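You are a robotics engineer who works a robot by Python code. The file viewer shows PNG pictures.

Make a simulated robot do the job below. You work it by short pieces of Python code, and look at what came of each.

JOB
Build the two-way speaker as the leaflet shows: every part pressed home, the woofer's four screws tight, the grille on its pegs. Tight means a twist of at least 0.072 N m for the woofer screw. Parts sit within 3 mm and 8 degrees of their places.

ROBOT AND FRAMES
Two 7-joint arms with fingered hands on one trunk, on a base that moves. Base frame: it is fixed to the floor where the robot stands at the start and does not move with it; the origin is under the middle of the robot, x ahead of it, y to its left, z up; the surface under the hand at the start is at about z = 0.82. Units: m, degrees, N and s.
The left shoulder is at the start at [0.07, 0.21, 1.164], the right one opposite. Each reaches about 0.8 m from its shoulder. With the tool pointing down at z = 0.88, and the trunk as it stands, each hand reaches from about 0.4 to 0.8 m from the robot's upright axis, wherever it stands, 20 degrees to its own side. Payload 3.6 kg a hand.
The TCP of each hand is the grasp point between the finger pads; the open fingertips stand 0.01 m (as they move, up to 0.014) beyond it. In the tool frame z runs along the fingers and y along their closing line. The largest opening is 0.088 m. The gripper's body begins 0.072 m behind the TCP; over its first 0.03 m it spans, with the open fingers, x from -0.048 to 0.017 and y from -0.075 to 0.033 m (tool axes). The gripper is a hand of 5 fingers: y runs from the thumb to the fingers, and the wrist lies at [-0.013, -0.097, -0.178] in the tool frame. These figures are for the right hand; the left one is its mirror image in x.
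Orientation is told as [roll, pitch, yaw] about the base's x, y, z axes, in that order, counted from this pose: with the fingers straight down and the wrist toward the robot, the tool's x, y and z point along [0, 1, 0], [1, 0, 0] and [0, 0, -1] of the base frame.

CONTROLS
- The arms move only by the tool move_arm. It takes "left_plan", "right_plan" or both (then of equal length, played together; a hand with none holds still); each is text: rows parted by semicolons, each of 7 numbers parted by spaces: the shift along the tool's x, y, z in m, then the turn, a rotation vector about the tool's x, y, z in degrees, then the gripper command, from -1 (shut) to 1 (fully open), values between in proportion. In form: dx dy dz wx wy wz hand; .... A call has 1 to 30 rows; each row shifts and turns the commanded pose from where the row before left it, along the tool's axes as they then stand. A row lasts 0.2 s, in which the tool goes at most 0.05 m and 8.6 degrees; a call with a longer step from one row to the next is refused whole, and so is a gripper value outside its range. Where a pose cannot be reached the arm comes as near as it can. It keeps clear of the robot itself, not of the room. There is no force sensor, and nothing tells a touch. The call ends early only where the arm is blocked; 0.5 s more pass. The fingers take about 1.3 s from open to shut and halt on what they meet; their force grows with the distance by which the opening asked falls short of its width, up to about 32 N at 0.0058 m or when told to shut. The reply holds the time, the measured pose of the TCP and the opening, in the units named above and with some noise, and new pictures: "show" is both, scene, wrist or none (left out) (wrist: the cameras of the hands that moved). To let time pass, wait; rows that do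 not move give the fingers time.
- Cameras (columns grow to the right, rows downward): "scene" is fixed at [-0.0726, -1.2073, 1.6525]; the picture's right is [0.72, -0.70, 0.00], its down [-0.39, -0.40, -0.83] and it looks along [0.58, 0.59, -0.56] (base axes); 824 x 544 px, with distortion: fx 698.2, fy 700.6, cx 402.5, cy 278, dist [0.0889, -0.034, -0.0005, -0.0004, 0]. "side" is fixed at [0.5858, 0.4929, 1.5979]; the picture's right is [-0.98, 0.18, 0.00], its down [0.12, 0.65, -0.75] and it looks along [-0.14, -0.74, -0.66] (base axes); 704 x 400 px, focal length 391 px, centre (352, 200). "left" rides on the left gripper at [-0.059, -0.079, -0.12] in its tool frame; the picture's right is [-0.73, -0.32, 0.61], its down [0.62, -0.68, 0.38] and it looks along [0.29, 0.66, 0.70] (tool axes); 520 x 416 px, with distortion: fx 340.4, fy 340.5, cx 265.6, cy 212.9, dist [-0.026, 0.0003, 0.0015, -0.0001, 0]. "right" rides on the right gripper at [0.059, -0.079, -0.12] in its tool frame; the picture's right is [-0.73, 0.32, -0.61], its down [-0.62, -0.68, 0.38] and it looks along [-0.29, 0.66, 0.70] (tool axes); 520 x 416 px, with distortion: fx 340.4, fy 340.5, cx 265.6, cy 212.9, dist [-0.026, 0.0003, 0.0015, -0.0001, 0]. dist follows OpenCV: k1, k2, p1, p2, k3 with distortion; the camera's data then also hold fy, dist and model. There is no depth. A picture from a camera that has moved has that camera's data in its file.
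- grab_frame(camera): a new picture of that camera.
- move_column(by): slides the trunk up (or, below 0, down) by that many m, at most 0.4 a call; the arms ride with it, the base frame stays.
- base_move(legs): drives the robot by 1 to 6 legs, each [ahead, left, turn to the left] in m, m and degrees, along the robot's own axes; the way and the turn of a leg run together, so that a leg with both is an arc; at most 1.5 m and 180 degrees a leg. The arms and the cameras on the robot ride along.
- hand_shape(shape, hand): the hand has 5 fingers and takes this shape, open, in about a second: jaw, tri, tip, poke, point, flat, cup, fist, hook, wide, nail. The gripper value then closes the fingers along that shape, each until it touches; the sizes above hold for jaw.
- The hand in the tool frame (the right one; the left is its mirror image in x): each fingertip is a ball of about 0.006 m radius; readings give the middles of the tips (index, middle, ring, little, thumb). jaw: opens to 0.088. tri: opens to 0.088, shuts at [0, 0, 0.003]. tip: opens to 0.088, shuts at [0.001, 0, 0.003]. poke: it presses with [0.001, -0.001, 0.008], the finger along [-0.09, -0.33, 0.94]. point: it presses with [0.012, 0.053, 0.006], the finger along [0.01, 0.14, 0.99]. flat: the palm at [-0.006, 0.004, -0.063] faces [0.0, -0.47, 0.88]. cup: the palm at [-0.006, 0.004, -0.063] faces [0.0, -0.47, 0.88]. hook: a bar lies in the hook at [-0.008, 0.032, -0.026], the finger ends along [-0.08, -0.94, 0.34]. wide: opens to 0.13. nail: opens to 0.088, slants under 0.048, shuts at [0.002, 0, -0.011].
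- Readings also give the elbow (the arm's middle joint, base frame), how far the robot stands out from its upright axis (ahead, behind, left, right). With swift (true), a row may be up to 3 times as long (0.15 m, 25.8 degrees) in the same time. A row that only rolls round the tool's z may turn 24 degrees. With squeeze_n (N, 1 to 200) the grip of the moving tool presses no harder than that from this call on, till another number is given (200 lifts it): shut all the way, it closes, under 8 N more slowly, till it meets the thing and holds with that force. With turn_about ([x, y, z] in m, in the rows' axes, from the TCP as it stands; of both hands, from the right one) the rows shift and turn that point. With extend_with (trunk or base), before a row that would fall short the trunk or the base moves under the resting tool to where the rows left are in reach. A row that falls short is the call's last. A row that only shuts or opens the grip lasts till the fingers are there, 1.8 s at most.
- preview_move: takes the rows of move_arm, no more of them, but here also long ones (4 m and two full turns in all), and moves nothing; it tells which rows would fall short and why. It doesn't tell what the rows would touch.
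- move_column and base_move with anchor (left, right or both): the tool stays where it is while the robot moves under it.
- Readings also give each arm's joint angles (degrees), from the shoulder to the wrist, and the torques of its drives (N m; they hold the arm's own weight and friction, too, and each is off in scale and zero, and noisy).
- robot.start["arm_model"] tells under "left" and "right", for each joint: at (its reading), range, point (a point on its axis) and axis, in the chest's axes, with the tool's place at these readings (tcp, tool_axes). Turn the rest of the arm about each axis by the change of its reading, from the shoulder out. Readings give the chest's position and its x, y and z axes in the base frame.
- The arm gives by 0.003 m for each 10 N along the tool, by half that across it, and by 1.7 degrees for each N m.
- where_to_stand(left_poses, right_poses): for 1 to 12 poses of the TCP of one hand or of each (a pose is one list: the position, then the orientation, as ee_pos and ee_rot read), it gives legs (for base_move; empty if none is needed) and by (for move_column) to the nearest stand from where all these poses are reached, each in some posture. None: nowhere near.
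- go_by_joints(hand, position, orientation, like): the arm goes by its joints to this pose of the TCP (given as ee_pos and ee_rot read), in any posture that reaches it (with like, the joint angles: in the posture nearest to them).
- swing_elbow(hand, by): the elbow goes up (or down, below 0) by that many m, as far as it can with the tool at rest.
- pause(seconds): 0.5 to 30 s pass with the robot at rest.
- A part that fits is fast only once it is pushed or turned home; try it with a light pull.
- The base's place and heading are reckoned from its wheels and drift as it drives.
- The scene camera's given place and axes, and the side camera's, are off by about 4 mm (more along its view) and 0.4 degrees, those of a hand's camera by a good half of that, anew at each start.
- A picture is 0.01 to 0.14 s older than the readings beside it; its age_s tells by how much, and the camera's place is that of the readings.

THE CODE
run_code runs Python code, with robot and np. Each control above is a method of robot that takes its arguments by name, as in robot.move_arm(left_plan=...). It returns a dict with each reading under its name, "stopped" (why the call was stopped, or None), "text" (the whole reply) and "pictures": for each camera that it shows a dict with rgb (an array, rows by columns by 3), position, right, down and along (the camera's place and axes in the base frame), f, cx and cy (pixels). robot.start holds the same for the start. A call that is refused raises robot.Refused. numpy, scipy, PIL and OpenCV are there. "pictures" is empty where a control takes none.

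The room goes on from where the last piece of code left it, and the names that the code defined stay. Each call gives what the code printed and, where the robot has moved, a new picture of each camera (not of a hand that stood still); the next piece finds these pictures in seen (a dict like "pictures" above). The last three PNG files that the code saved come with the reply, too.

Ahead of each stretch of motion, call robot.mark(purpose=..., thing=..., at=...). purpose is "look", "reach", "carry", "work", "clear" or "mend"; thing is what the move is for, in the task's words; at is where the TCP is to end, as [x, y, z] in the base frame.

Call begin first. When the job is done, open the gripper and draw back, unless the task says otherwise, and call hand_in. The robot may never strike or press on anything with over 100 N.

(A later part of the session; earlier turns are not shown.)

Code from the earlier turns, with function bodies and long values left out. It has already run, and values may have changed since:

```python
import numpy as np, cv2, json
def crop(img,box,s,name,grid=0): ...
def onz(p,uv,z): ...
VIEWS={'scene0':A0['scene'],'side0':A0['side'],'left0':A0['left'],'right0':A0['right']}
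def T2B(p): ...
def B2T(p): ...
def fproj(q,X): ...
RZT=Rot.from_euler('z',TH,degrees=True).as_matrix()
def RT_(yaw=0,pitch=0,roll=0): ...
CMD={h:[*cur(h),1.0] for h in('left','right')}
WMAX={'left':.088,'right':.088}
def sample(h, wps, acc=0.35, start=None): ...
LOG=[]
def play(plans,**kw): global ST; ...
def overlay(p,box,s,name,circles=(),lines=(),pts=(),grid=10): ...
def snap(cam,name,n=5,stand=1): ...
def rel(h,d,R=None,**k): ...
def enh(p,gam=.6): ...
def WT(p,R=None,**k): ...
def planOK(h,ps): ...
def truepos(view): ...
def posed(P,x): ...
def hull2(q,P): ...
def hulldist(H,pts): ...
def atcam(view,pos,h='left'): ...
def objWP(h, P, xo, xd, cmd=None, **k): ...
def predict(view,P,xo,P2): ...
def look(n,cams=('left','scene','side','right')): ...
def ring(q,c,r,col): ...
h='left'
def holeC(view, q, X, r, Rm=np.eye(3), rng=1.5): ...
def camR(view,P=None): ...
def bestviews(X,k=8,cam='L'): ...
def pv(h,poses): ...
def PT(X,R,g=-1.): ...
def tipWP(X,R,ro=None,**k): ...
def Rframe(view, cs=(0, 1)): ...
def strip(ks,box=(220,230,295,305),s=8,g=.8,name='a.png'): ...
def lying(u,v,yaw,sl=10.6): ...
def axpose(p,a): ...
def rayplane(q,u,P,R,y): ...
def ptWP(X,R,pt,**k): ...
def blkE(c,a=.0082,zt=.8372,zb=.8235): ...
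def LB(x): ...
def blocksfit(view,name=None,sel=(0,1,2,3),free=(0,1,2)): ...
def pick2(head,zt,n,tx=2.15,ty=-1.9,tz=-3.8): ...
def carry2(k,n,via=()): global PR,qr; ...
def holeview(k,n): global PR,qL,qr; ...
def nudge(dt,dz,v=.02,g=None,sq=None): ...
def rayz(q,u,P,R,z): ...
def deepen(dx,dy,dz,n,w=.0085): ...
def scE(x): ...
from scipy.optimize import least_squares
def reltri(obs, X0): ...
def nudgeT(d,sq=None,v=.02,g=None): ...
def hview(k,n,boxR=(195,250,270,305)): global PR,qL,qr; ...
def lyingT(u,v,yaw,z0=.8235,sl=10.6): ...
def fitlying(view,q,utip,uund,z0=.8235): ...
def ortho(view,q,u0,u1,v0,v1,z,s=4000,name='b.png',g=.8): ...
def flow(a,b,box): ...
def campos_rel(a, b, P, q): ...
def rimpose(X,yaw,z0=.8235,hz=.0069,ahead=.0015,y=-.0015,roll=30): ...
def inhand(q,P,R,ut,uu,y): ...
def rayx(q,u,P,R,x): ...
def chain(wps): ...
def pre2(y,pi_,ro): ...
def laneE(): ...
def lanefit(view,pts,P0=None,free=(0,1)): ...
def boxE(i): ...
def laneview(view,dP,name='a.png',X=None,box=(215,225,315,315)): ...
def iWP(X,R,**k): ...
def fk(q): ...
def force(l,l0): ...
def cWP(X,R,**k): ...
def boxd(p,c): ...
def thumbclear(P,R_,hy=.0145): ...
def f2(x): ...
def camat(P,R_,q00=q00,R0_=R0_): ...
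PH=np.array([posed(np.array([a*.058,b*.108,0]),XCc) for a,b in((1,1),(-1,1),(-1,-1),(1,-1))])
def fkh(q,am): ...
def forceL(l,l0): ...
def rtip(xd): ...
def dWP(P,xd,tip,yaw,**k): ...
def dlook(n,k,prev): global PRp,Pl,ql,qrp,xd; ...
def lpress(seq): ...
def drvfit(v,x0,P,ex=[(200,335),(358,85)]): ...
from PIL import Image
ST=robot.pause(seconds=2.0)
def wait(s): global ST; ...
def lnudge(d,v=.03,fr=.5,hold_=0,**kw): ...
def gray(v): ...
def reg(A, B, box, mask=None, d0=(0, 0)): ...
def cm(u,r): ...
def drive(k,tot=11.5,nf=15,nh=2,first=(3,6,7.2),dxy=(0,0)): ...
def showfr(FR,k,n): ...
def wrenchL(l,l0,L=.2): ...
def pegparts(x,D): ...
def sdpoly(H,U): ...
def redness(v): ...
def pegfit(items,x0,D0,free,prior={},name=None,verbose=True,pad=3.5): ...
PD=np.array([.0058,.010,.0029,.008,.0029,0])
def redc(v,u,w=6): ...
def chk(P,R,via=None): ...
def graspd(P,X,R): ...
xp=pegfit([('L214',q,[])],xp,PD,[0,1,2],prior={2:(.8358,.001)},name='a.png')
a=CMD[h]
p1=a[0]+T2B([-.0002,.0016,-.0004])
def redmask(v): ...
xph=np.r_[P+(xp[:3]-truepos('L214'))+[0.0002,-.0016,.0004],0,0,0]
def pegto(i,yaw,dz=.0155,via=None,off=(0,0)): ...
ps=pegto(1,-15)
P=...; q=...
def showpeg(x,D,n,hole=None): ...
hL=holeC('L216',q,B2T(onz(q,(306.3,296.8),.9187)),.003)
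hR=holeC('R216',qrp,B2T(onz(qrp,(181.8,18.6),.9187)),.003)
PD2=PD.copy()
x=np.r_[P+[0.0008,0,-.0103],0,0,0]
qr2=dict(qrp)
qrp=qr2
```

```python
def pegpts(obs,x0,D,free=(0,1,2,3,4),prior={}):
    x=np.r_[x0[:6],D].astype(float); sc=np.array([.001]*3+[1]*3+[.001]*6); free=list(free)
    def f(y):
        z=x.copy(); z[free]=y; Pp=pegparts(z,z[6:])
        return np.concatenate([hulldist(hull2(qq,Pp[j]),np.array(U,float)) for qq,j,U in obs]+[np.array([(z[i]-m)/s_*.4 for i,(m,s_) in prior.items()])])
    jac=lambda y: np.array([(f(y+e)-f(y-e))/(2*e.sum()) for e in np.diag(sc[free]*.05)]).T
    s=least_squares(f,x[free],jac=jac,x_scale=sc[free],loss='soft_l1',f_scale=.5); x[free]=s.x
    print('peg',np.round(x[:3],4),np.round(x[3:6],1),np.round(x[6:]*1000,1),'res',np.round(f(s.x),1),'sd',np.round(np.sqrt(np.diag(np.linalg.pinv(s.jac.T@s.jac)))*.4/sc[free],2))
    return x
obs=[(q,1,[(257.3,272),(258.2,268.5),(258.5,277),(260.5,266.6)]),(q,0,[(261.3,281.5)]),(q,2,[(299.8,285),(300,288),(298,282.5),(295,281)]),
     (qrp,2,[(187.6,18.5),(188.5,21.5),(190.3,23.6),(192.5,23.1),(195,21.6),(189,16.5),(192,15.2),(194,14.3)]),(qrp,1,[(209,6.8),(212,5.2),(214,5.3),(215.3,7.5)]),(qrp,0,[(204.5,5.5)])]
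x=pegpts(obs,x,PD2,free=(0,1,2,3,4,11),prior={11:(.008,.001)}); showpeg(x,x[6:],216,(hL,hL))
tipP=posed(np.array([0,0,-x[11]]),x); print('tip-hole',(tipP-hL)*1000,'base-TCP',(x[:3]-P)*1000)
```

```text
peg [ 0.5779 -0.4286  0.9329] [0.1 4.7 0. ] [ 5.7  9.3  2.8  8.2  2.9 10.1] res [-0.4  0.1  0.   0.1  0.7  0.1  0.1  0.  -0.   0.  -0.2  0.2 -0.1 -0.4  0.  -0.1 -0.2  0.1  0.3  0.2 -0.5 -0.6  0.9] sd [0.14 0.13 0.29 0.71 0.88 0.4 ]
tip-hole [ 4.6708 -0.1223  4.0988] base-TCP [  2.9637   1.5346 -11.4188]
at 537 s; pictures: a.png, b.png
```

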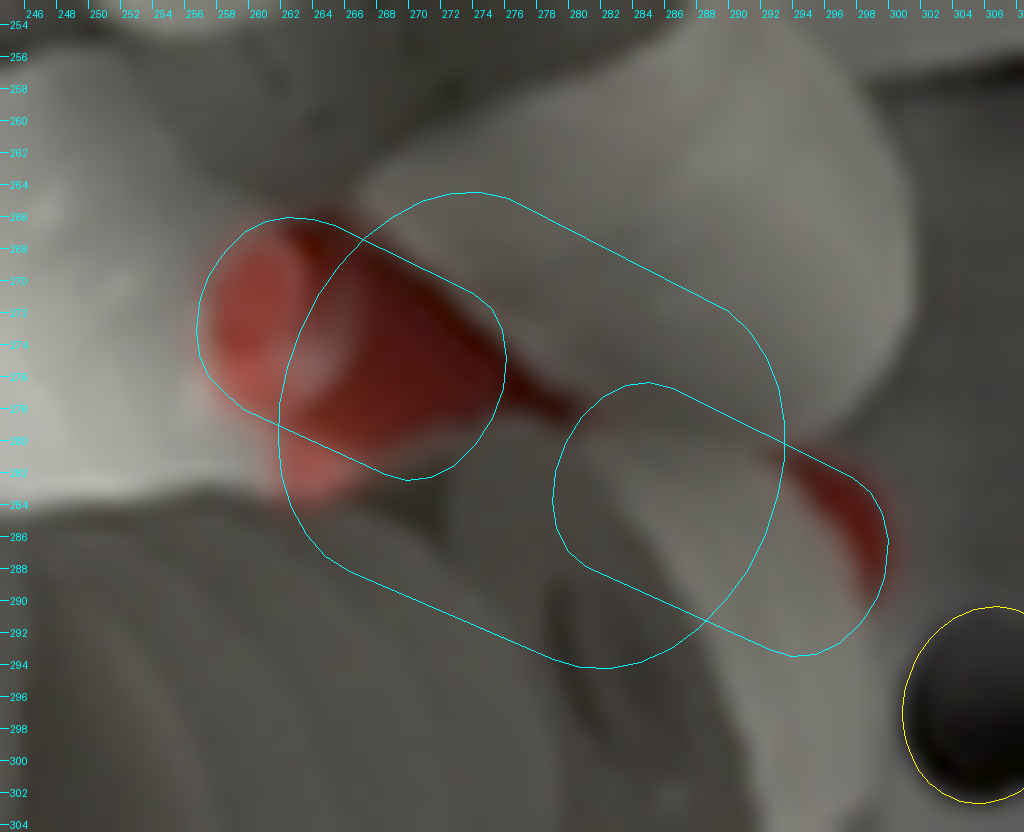

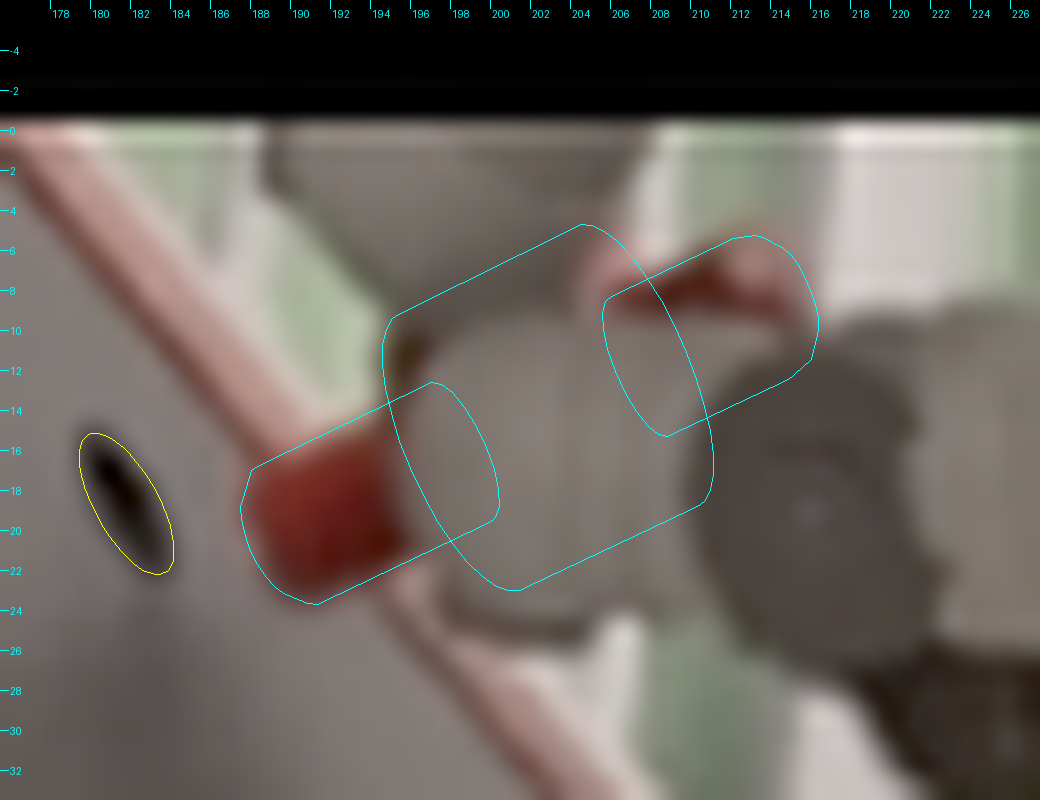

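```python
PD2=x[6:].copy(); PD2[5]=.010
xg=x[:6].copy()
w=objWP(h,P,xg,np.r_[hL+[0,0,.010+.0018],0,0,0],v=.04,w=15)
print(B2T(w['p']-CMD[h][0])*1000)
ps=sample(h,[w]); play({h:ps}); print(np.array(ST['left_fingertips'])[[0,1,4]]*1000)
def peglook(n,prev,i,usehole=True):
    global P,q,qrp,hL,xg
    look(n,('left','right')); P0=P; P=truepos('L%d'%n); q=atcam('L%d'%n,P); _,qr_=camR('R%d'%n)
    xg=predict('L%d'%prev,P0,xg,P)
    # register both cameras on the baffle by the picture shift
    qrp=dict(qr_); qrp['position']=qr_['position']+ROFF
    showpeg(np.r_[xg,PD2],PD2,n,(hL,hL))
ROFF=T2B(hL-hR)
peglook(217,216,1)
```

```text
[-6.4357  0.1601 -2.6798]
TEXT: ["left joints allow a turn about the tool's z of: [60.0, -120.0]"]
left t 537.7 T [ 0.5685 -0.4297  0.9416] rpy [  0.9  -4.5 -14.9] err mm [2.9 0.1 0.4] deg [-0.2  0.1  0.1] w 0.0016 chest 1.2297 
   q [85.0, 24.8, -107.9, 118.4, 32.8, -73.2, 92.8] 
   tq [15.94, -0.82, 4.4, 0.78, -0.55, -0.09, 0.12] stopped None
[[-7.   4.   4. ]
 [ 8.1  8.6  4.2]
 [-0.1 -7.9  1.8]]
L217 tool by cam pose [ 0.5672 -0.4303  0.943 ] minus cmd [ 1.7 -0.5  1.8] [-0.08  0.14  0.13]
R217 tool by cam pose [ 0.5579 -0.6629  1.0019] minus cmd [-2.1  2.1  1.9] [-0.13 -0.27 -0.17]
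at 538 s; pictures: scene, left, side, a.png, b.png
```

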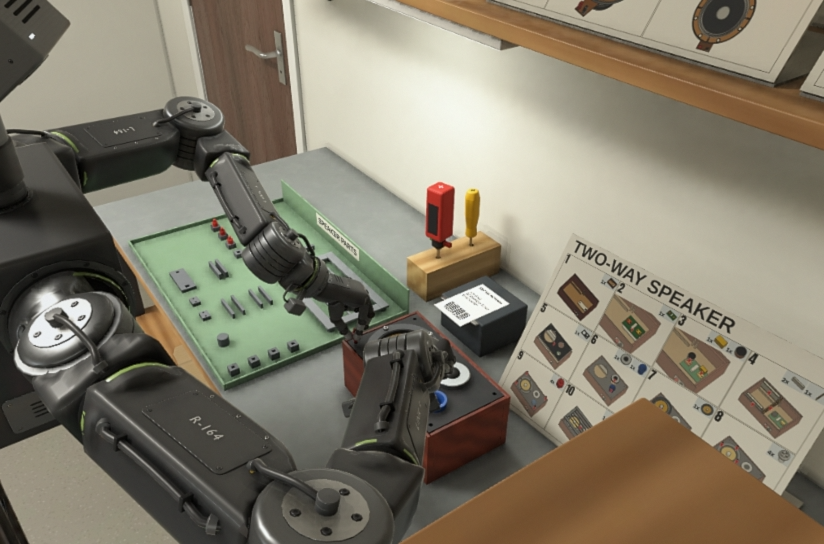

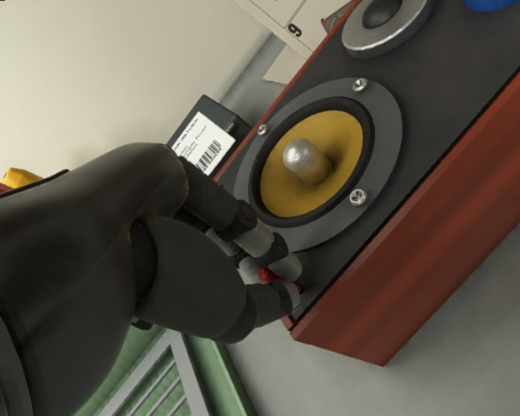

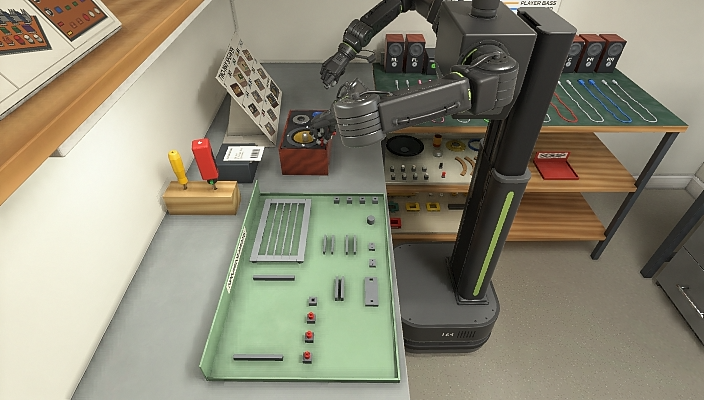

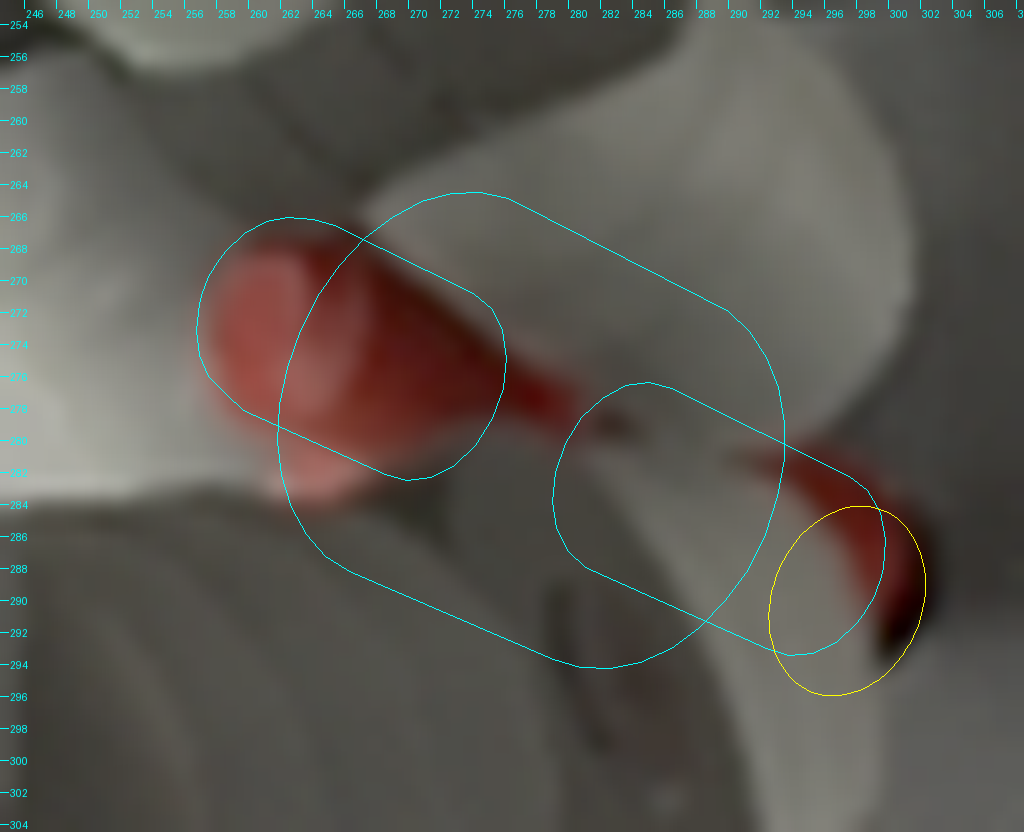

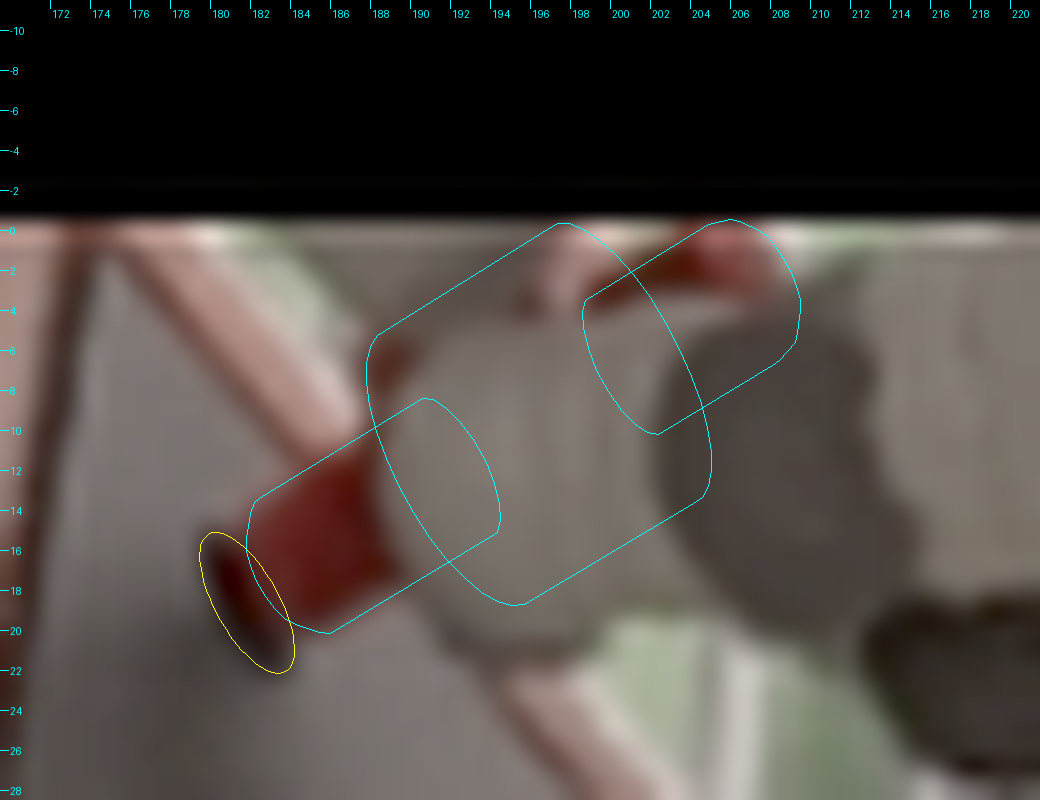

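```python
print((posed(np.array([0,0,-.01]),xg)-hL)*1000)
LF0=LOG[-1]; z00=CMD[h][0][2]
robot.mark(purpose='work',thing='press the first red peg home',at=list(CMD[h][0]-[0,0,.012]))
lnudge((0.2,0,-7),v=.02,fr=.2); print(forceL(LOG[-1],LF0),np.array(ST['left_fingertips'])[[0,1,4]]*1000)
peglook(218,217,1)
```

```text
[-0.7469 -0.8822  2.6008]
TEXT: ["left joints allow a turn about the tool's z of: [60.0, -110.0]"]
left t 538.8 T [ 0.5688 -0.4294  0.9358] rpy [  0.9  -4.4 -14.8] err mm [3.1 0.5 1.6] deg [-0.2  0.2  0.2] w 0.0032 chest 1.2297 
   q [84.2, 24.6, -108.2, 117.6, 32.0, -72.9, 92.9] 
   tq [14.59, -1.15, 3.55, 0.64, -0.28, 0.16, 0.14] stopped None
(array([-0.5,  1.4,  3.7]), array([-0.05,  0.07,  0.08, -0.02,  0.02,  0.02,  0.  ])) [[-7.1  2.8  2.8]
 [ 7.7  8.9  3.5]
 [-0.1 -6.8  2.1]]
L218 tool by cam pose [ 0.568  -0.4302  0.9351] minus cmd [ 2.2 -0.3  0.9] [0.01 0.21 0.25]
R218 tool by cam pose [ 0.5579 -0.6627  1.0018] minus cmd [-2.1  2.3  1.8] [-0.14 -0.27 -0.17]
at 539 s; pictures: scene, left, side, a.png, b.png
```

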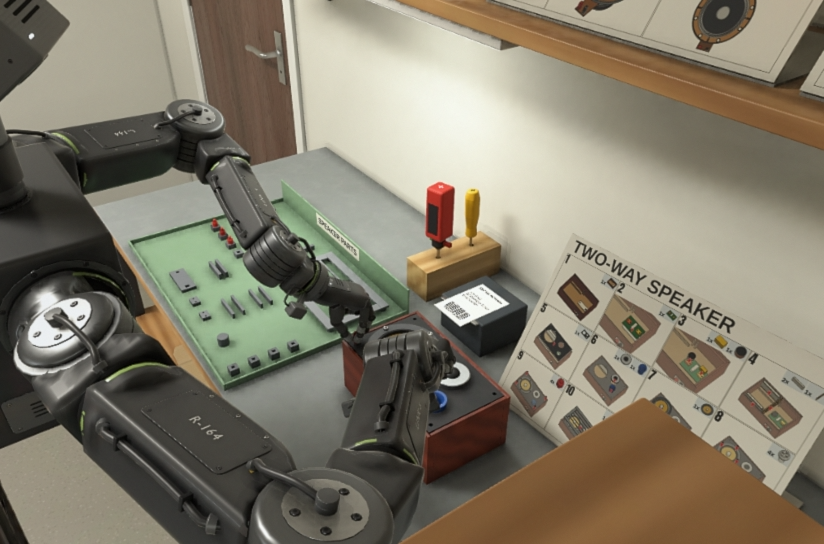

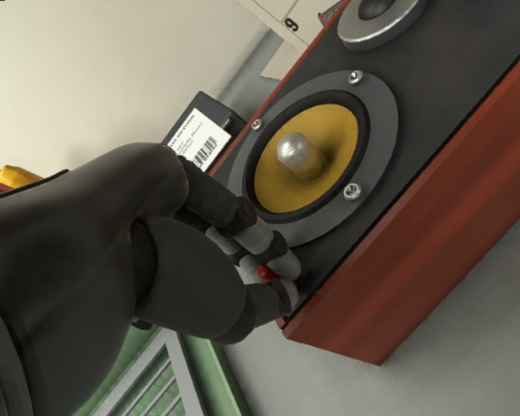

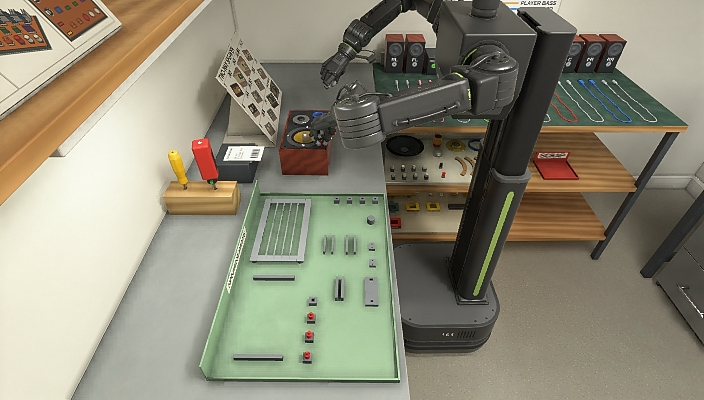

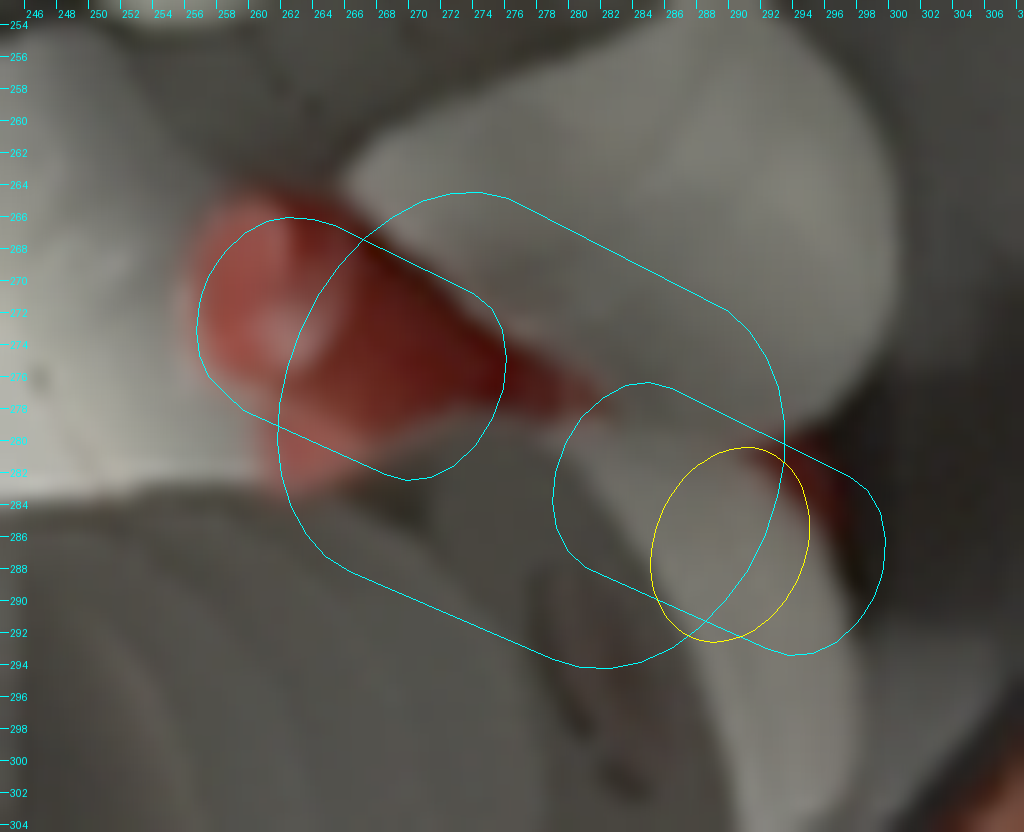

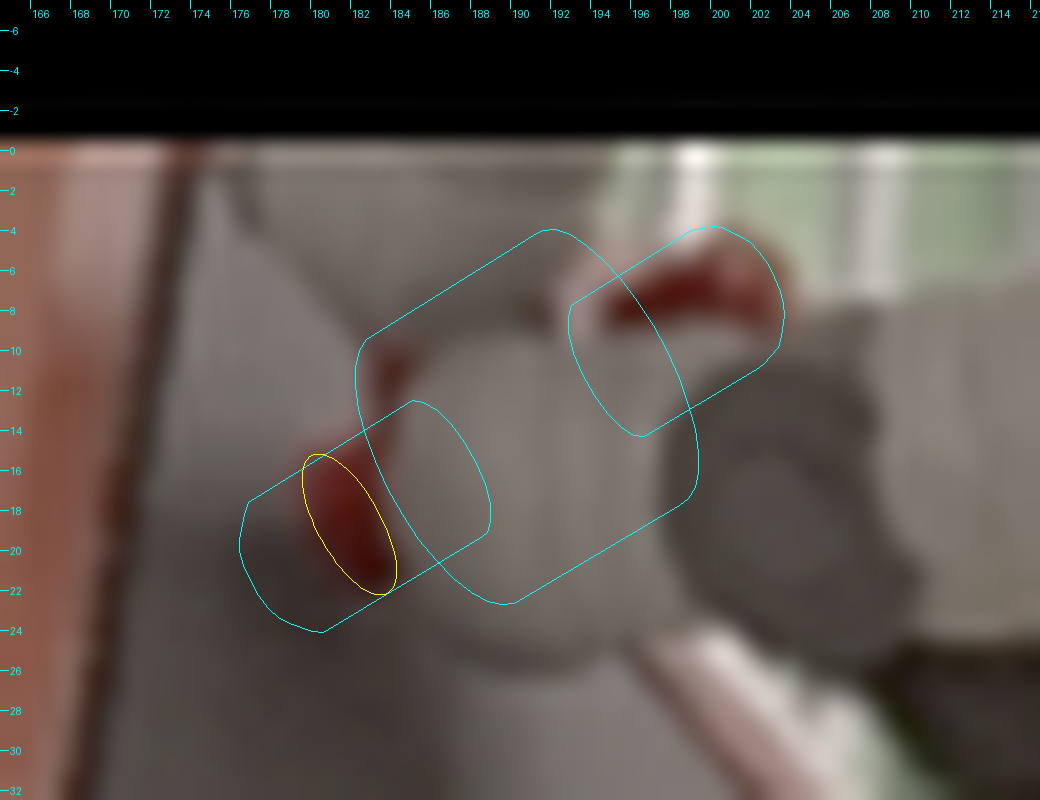

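```python
p0,R_,g_=CMD[h]; play({h:[(p0-[0,0,z/1000],R_,g_) for z in (1,3,5.5,8,10,11)]},squeeze_n=18)
print(forceL(LOG[-1],LF0),np.array(ST['left_fingertips'])[[0,1,4]]*1000)
peglook(219,218,1); print((xg[:3]-hL)*1000)
```

```text
TEXT: ["left joints allow a turn about the tool's z of: [60.0, -110.0]"]
left t 540.3 T [ 0.565  -0.4291  0.9315] rpy [  1.   -4.7 -15. ] err mm [-0.7  0.7  8.3] deg [-0.2 -0.1  0. ] w 0.0 chest 1.2311 
   q [83.4, 24.7, -108.5, 117.4, 30.7, -72.6, 93.1] 
   tq [10.62, 0.47, 0.4, -2.0, 0.0, -0.13, 0.1] stopped None
(array([-6.8,  2.3, 17. ]), array([-0.64,  0.42,  0.59,  0.13, -0.1 , -0.  ,  0.03])) [[-7.2 -3.   0.4]
 [ 7.6 -5.1 -3.2]
 [-0.8 -1.2  0.5]]
L219 tool by cam pose [ 0.5661 -0.4292  0.9315] minus cmd [0.3 0.6 8.3] [-0.13 -0.2   0.12]
R219 tool by cam pose [ 0.5564 -0.6633  1.003 ] minus cmd [-3.6  1.7  3. ] [-0.25 -0.41 -0.15]
[-3.0567 -0.031   1.8352]
at 540 s; pictures: scene, left, side, a.png, b.png
```

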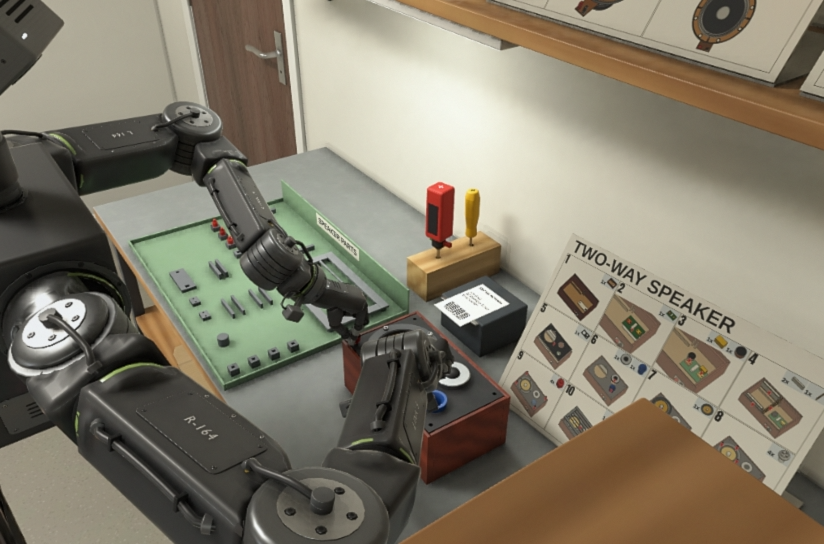

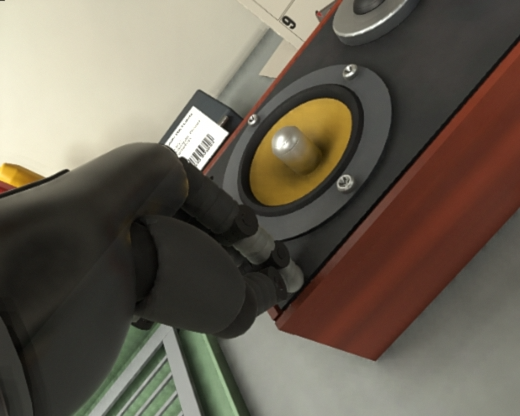

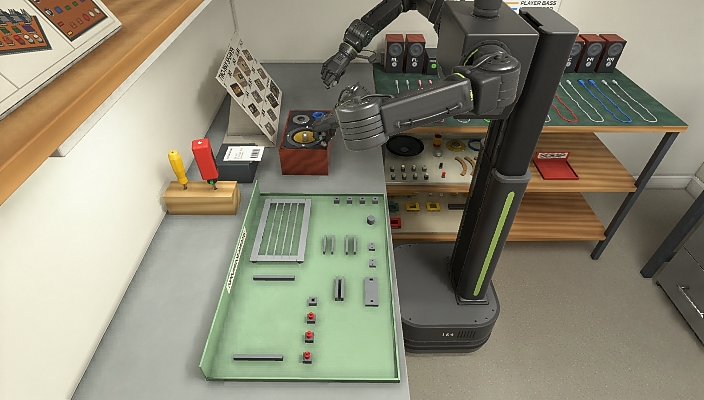

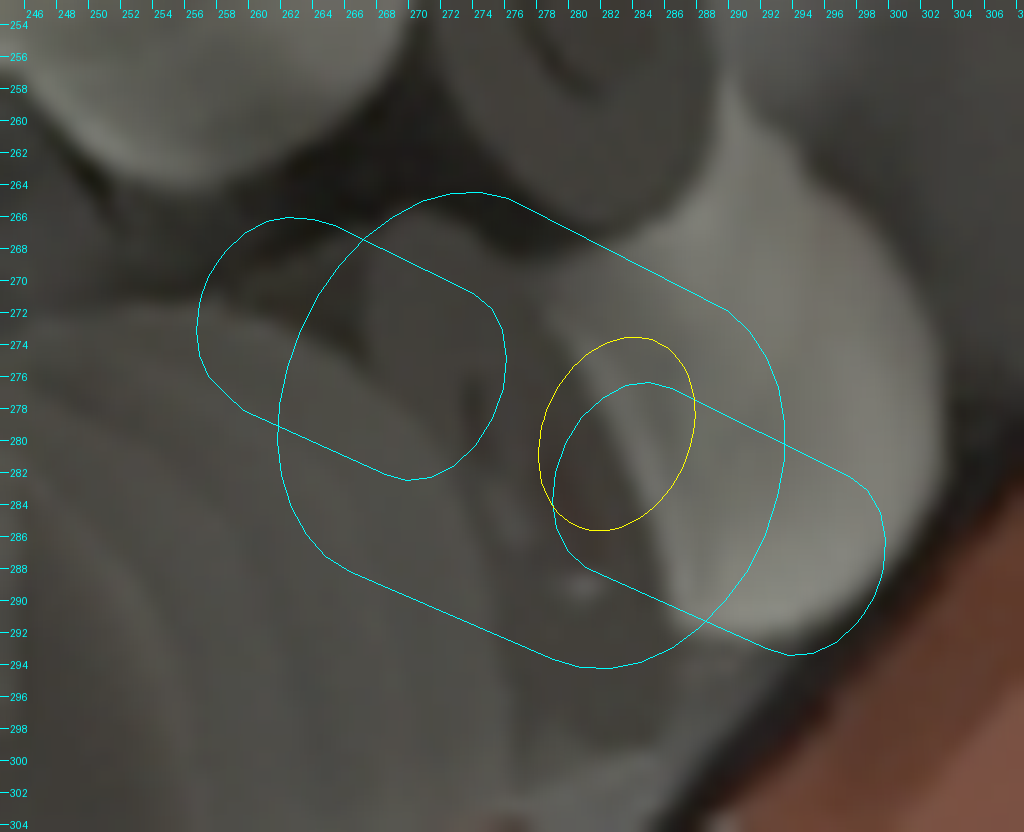

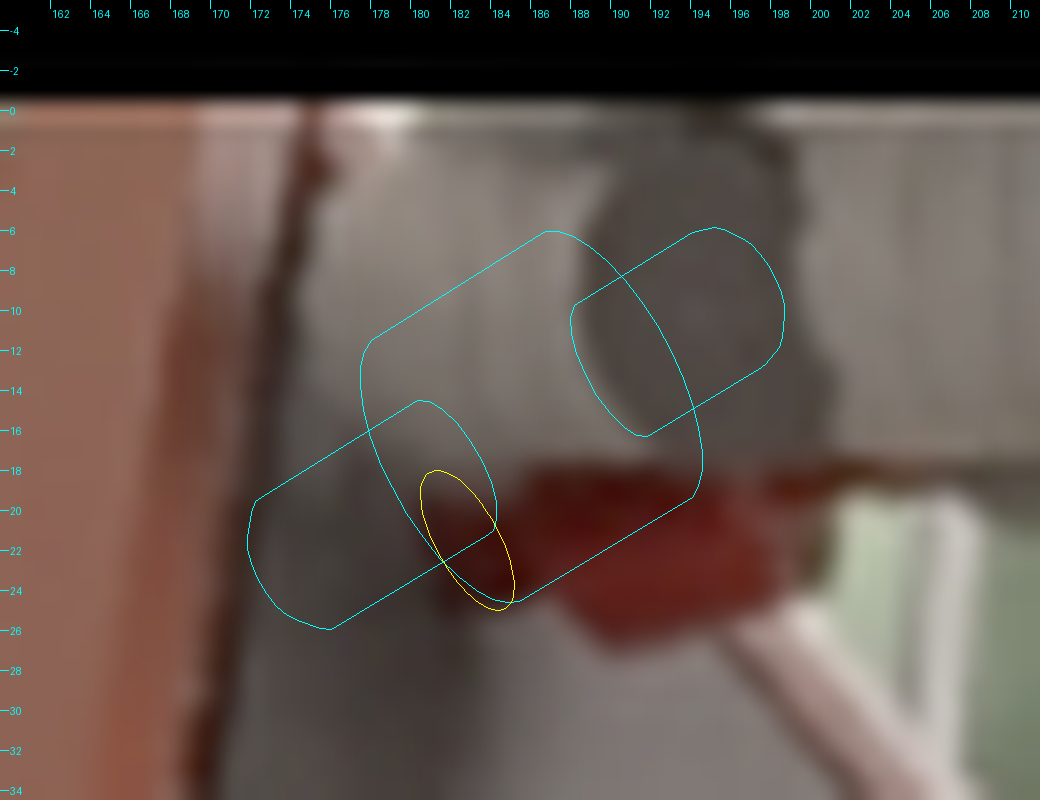

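```python
crop(enh(VIEWS['R219'],.6),(160,0,240,60),14,'a.png',5)
Image.fromarray(np.hstack([enh(VIEWS[k_],.8)[0:330,100:330] for k_ in('R218','R219')])).resize((1380,990),Image.LANCZOS).save('b.png')
look(219,('side','scene'))
crop(enh(VIEWS['D219'],.7),(275,95,355,180),11,'c.png',5)
```

```text
at 540 s; pictures: a.png, b.png, c.png
```

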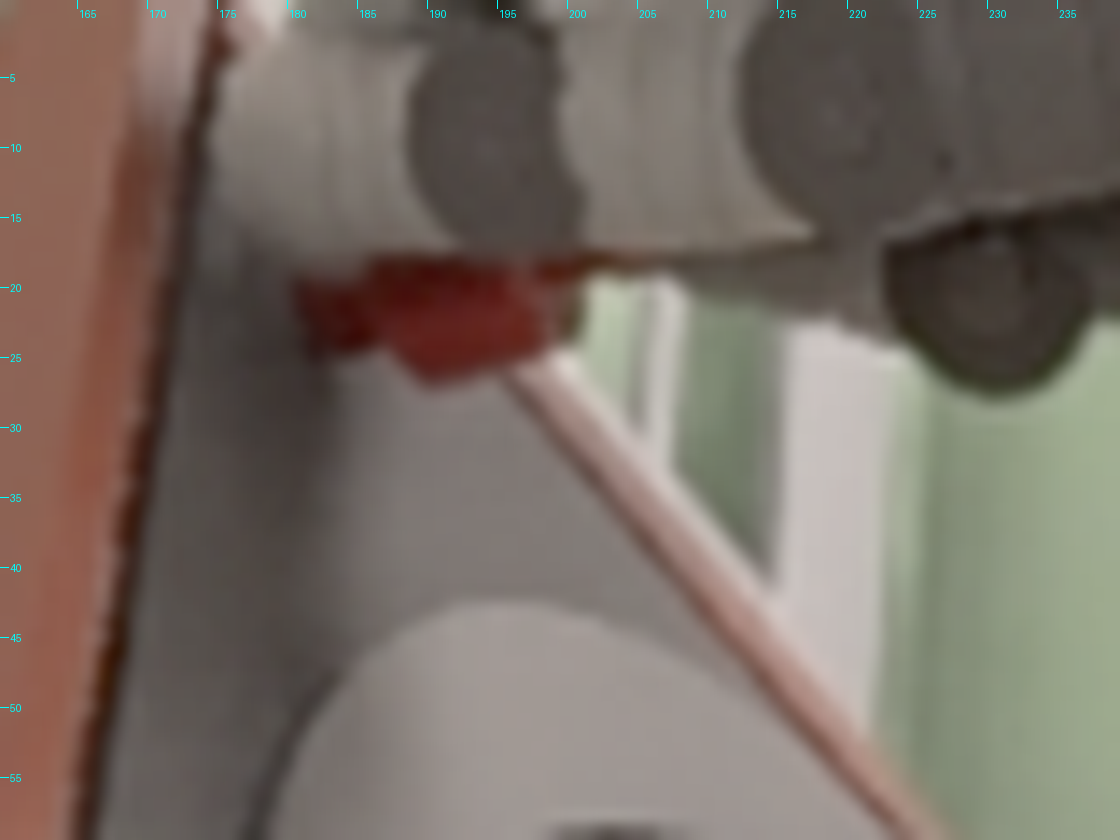

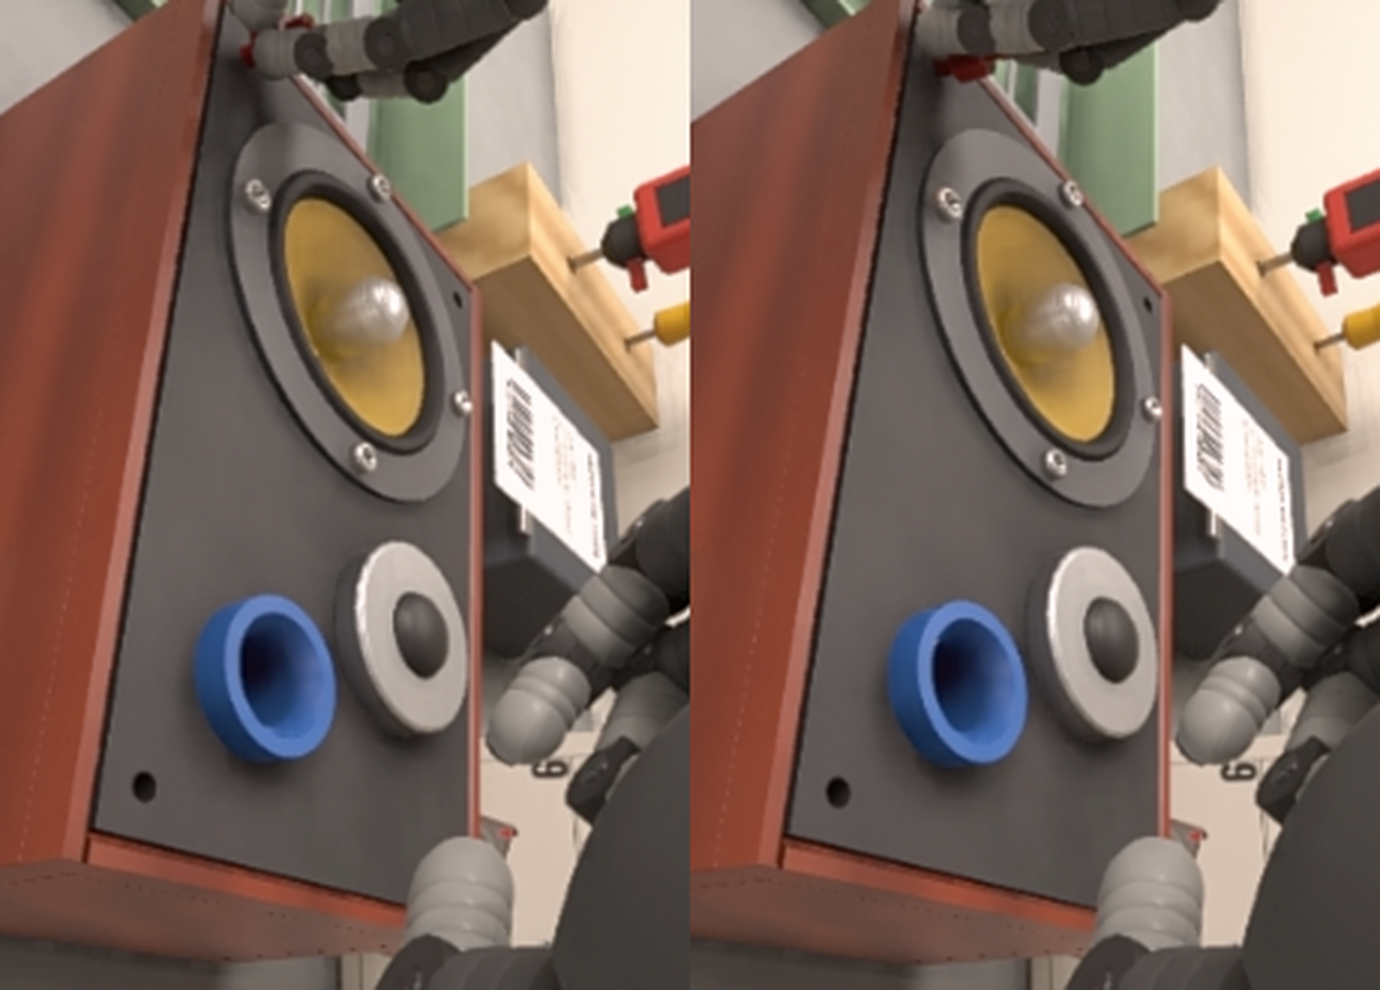

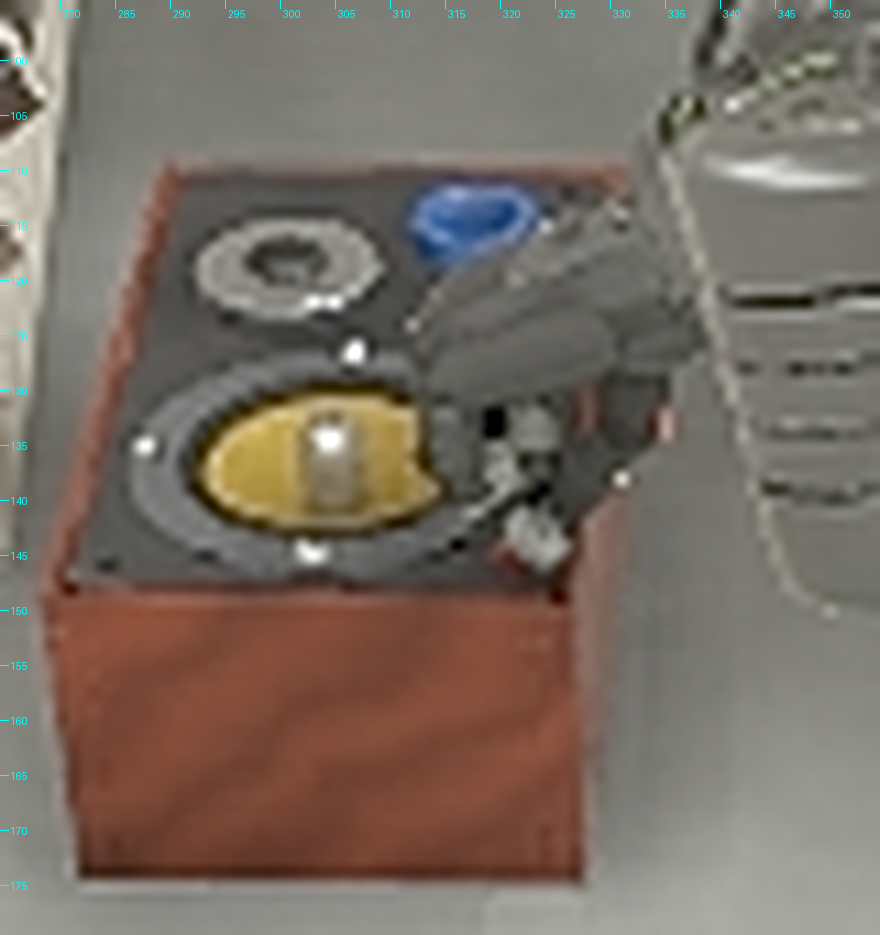

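```python
for l in LOG[-5:]: print(l['time_s'],l['chest position'],l['chest axes'],l['robot x, y, heading'],l['right_ee_pos'],l['right_joint angles'])
Image.fromarray(np.vstack([np.hstack([enh(VIEWS[k_],.8)[250:500,0:520] for k_ in('S212',)]),enh(VIEWS['S219'],.8)[250:500,0:520]])).resize((1040,1000),Image.LANCZOS).save('a.png')
A=gray('D212');B=gray('D219'); print(reg(A,B,(276,150,300,180)),reg(A,B,(315,160,335,180)),reg(A,B,(280,105,305,125)),reg(A,B,(160,175,240,215)))
```

```text
532.5 [0.0334, -0.4387, 1.2299] [[0.987, -0.1606, -0.0018], [0.1606, 0.987, -0.0004], [0.0018, 0.0001, 1.0]] [0.0302, -0.437, -9.3] [0.434, -0.7485, 1.0027] [106.5, 82.4, -123.0, 131.2, 62.1, -29.4, -6.1]
536.7 [0.033, -0.4406, 1.2297] [[0.987, -0.1606, -0.0024], [0.1606, 0.987, 0.001], [0.0022, -0.0014, 1.0]] [0.0302, -0.4371, -9.3] [0.4346, -0.7504, 1.0011] [106.6, 82.6, -123.0, 131.4, 62.1, -29.5, -6.1]
537.7 [0.0329, -0.4407, 1.2297] [[0.987, -0.1606, -0.0023], [0.1606, 0.987, 0.0011], [0.0021, -0.0014, 1.0]] [0.0302, -0.4371, -9.3] [0.4345, -0.7505, 1.0011] [106.6, 82.6, -123.0, 131.4, 62.1, -29.5, -6.1]
538.8 [0.0327, -0.4405, 1.2297] [[0.987, -0.1606, -0.0022], [0.1606, 0.987, 0.0009], [0.002, -0.0013, 1.0]] [0.0303, -0.437, -9.3] [0.4345, -0.7504, 1.001] [106.6, 82.6, -123.0, 131.4, 62.1, -29.5, -6.1]
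540.3 [0.0297, -0.4406, 1.2311] [[0.987, -0.1605, 0.0013], [0.1605, 0.987, 0.0003], [-0.0013, -0.0001, 1.0]] [0.0302, -0.437, -9.3] [0.4313, -0.749, 1.002] [106.5, 82.3, -123.0, 131.1, 62.2, -29.3, -6.1]
[0.1197 0.0902] [-0.015  -0.0195] [0.0153 0.0049] [-0.2053 -0.0192]
at 540 s; pictures: a.png
```

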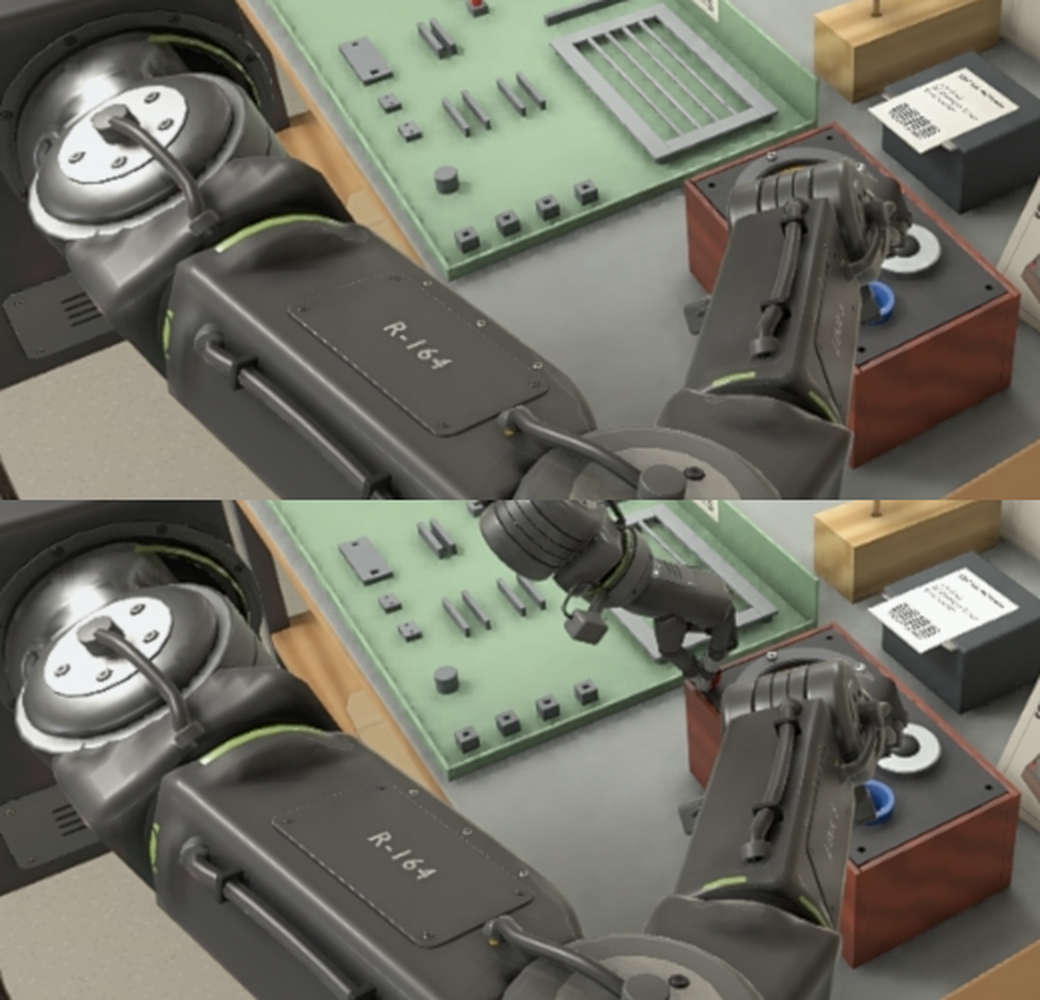

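```python
RPg=RT_(-15,0,0)
ps=sample(h,[rel(h,[-.005,0,.007],v=.03,b=.002),rel(h,[-.012,.002,.020],v=.05,b=.004),rel(h,[-.004,.001,.046],RPg,v=.08)])
robot.mark(purpose='mend',thing='first red peg',at=list(ps[-1][0]))
play({h:ps},squeeze_n=5)
print(WMAX)
ST=robot.hand_shape(shape='tip',hand='left'); LOG.append({k_:v for k_,v in ST.items() if k_!='pictures'}); CMD[h][2]=1.
print(ST['left_width'],ST['left_fingertips'])
look(220,('left','right'))
P=truepos('L220'); q=atcam('L220',P); _,qr_=camR('R220'); qrp=dict(qr_); qrp['position']=qr_['position']+ROFF
xg=np.r_[hL+[0,0,.006],0,0,0]
showpeg(np.r_[xg,PD2],PD2,220,(hL,hL))
```

```text
TEXT: ["left joints allow a turn about the tool's z of: [50.0, -110.0]"]
left t 542.1 T [ 0.5645 -0.4276  0.9692] rpy [ -0.1   0.  -14.7] err mm [ 2.7  1.2 -0. ] deg [-0.1  0.   0.3] w 0.0 chest 1.2326 
   q [91.5, 25.1, -107.9, 118.9, 43.9, -70.7, 91.3] 
   tq [16.96, 0.21, 4.46, 0.31, -0.49, -0.02, 0.09] stopped None
{'left': 0.088, 'right': 0.088}
0.079 [[-0.0017, 0.0457, 0.0031], [0.0077, -0.0041, -0.0387], [0.0211, -0.0067, -0.0484], [0.0312, -0.0067, -0.054], [0.0, -0.0469, 0.0023]]
L220 tool by cam pose [ 0.5639 -0.4286  0.9699] minus cmd [2.2 0.2 0.6] [-0.08 -0.01  0.29]
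R220 tool by cam pose [ 0.5561 -0.6625  1.0014] minus cmd [-3.9  2.5  1.4] [-0.29 -0.24 -0.17]
at 543 s; pictures: scene, left, side, a.png, b.png
```

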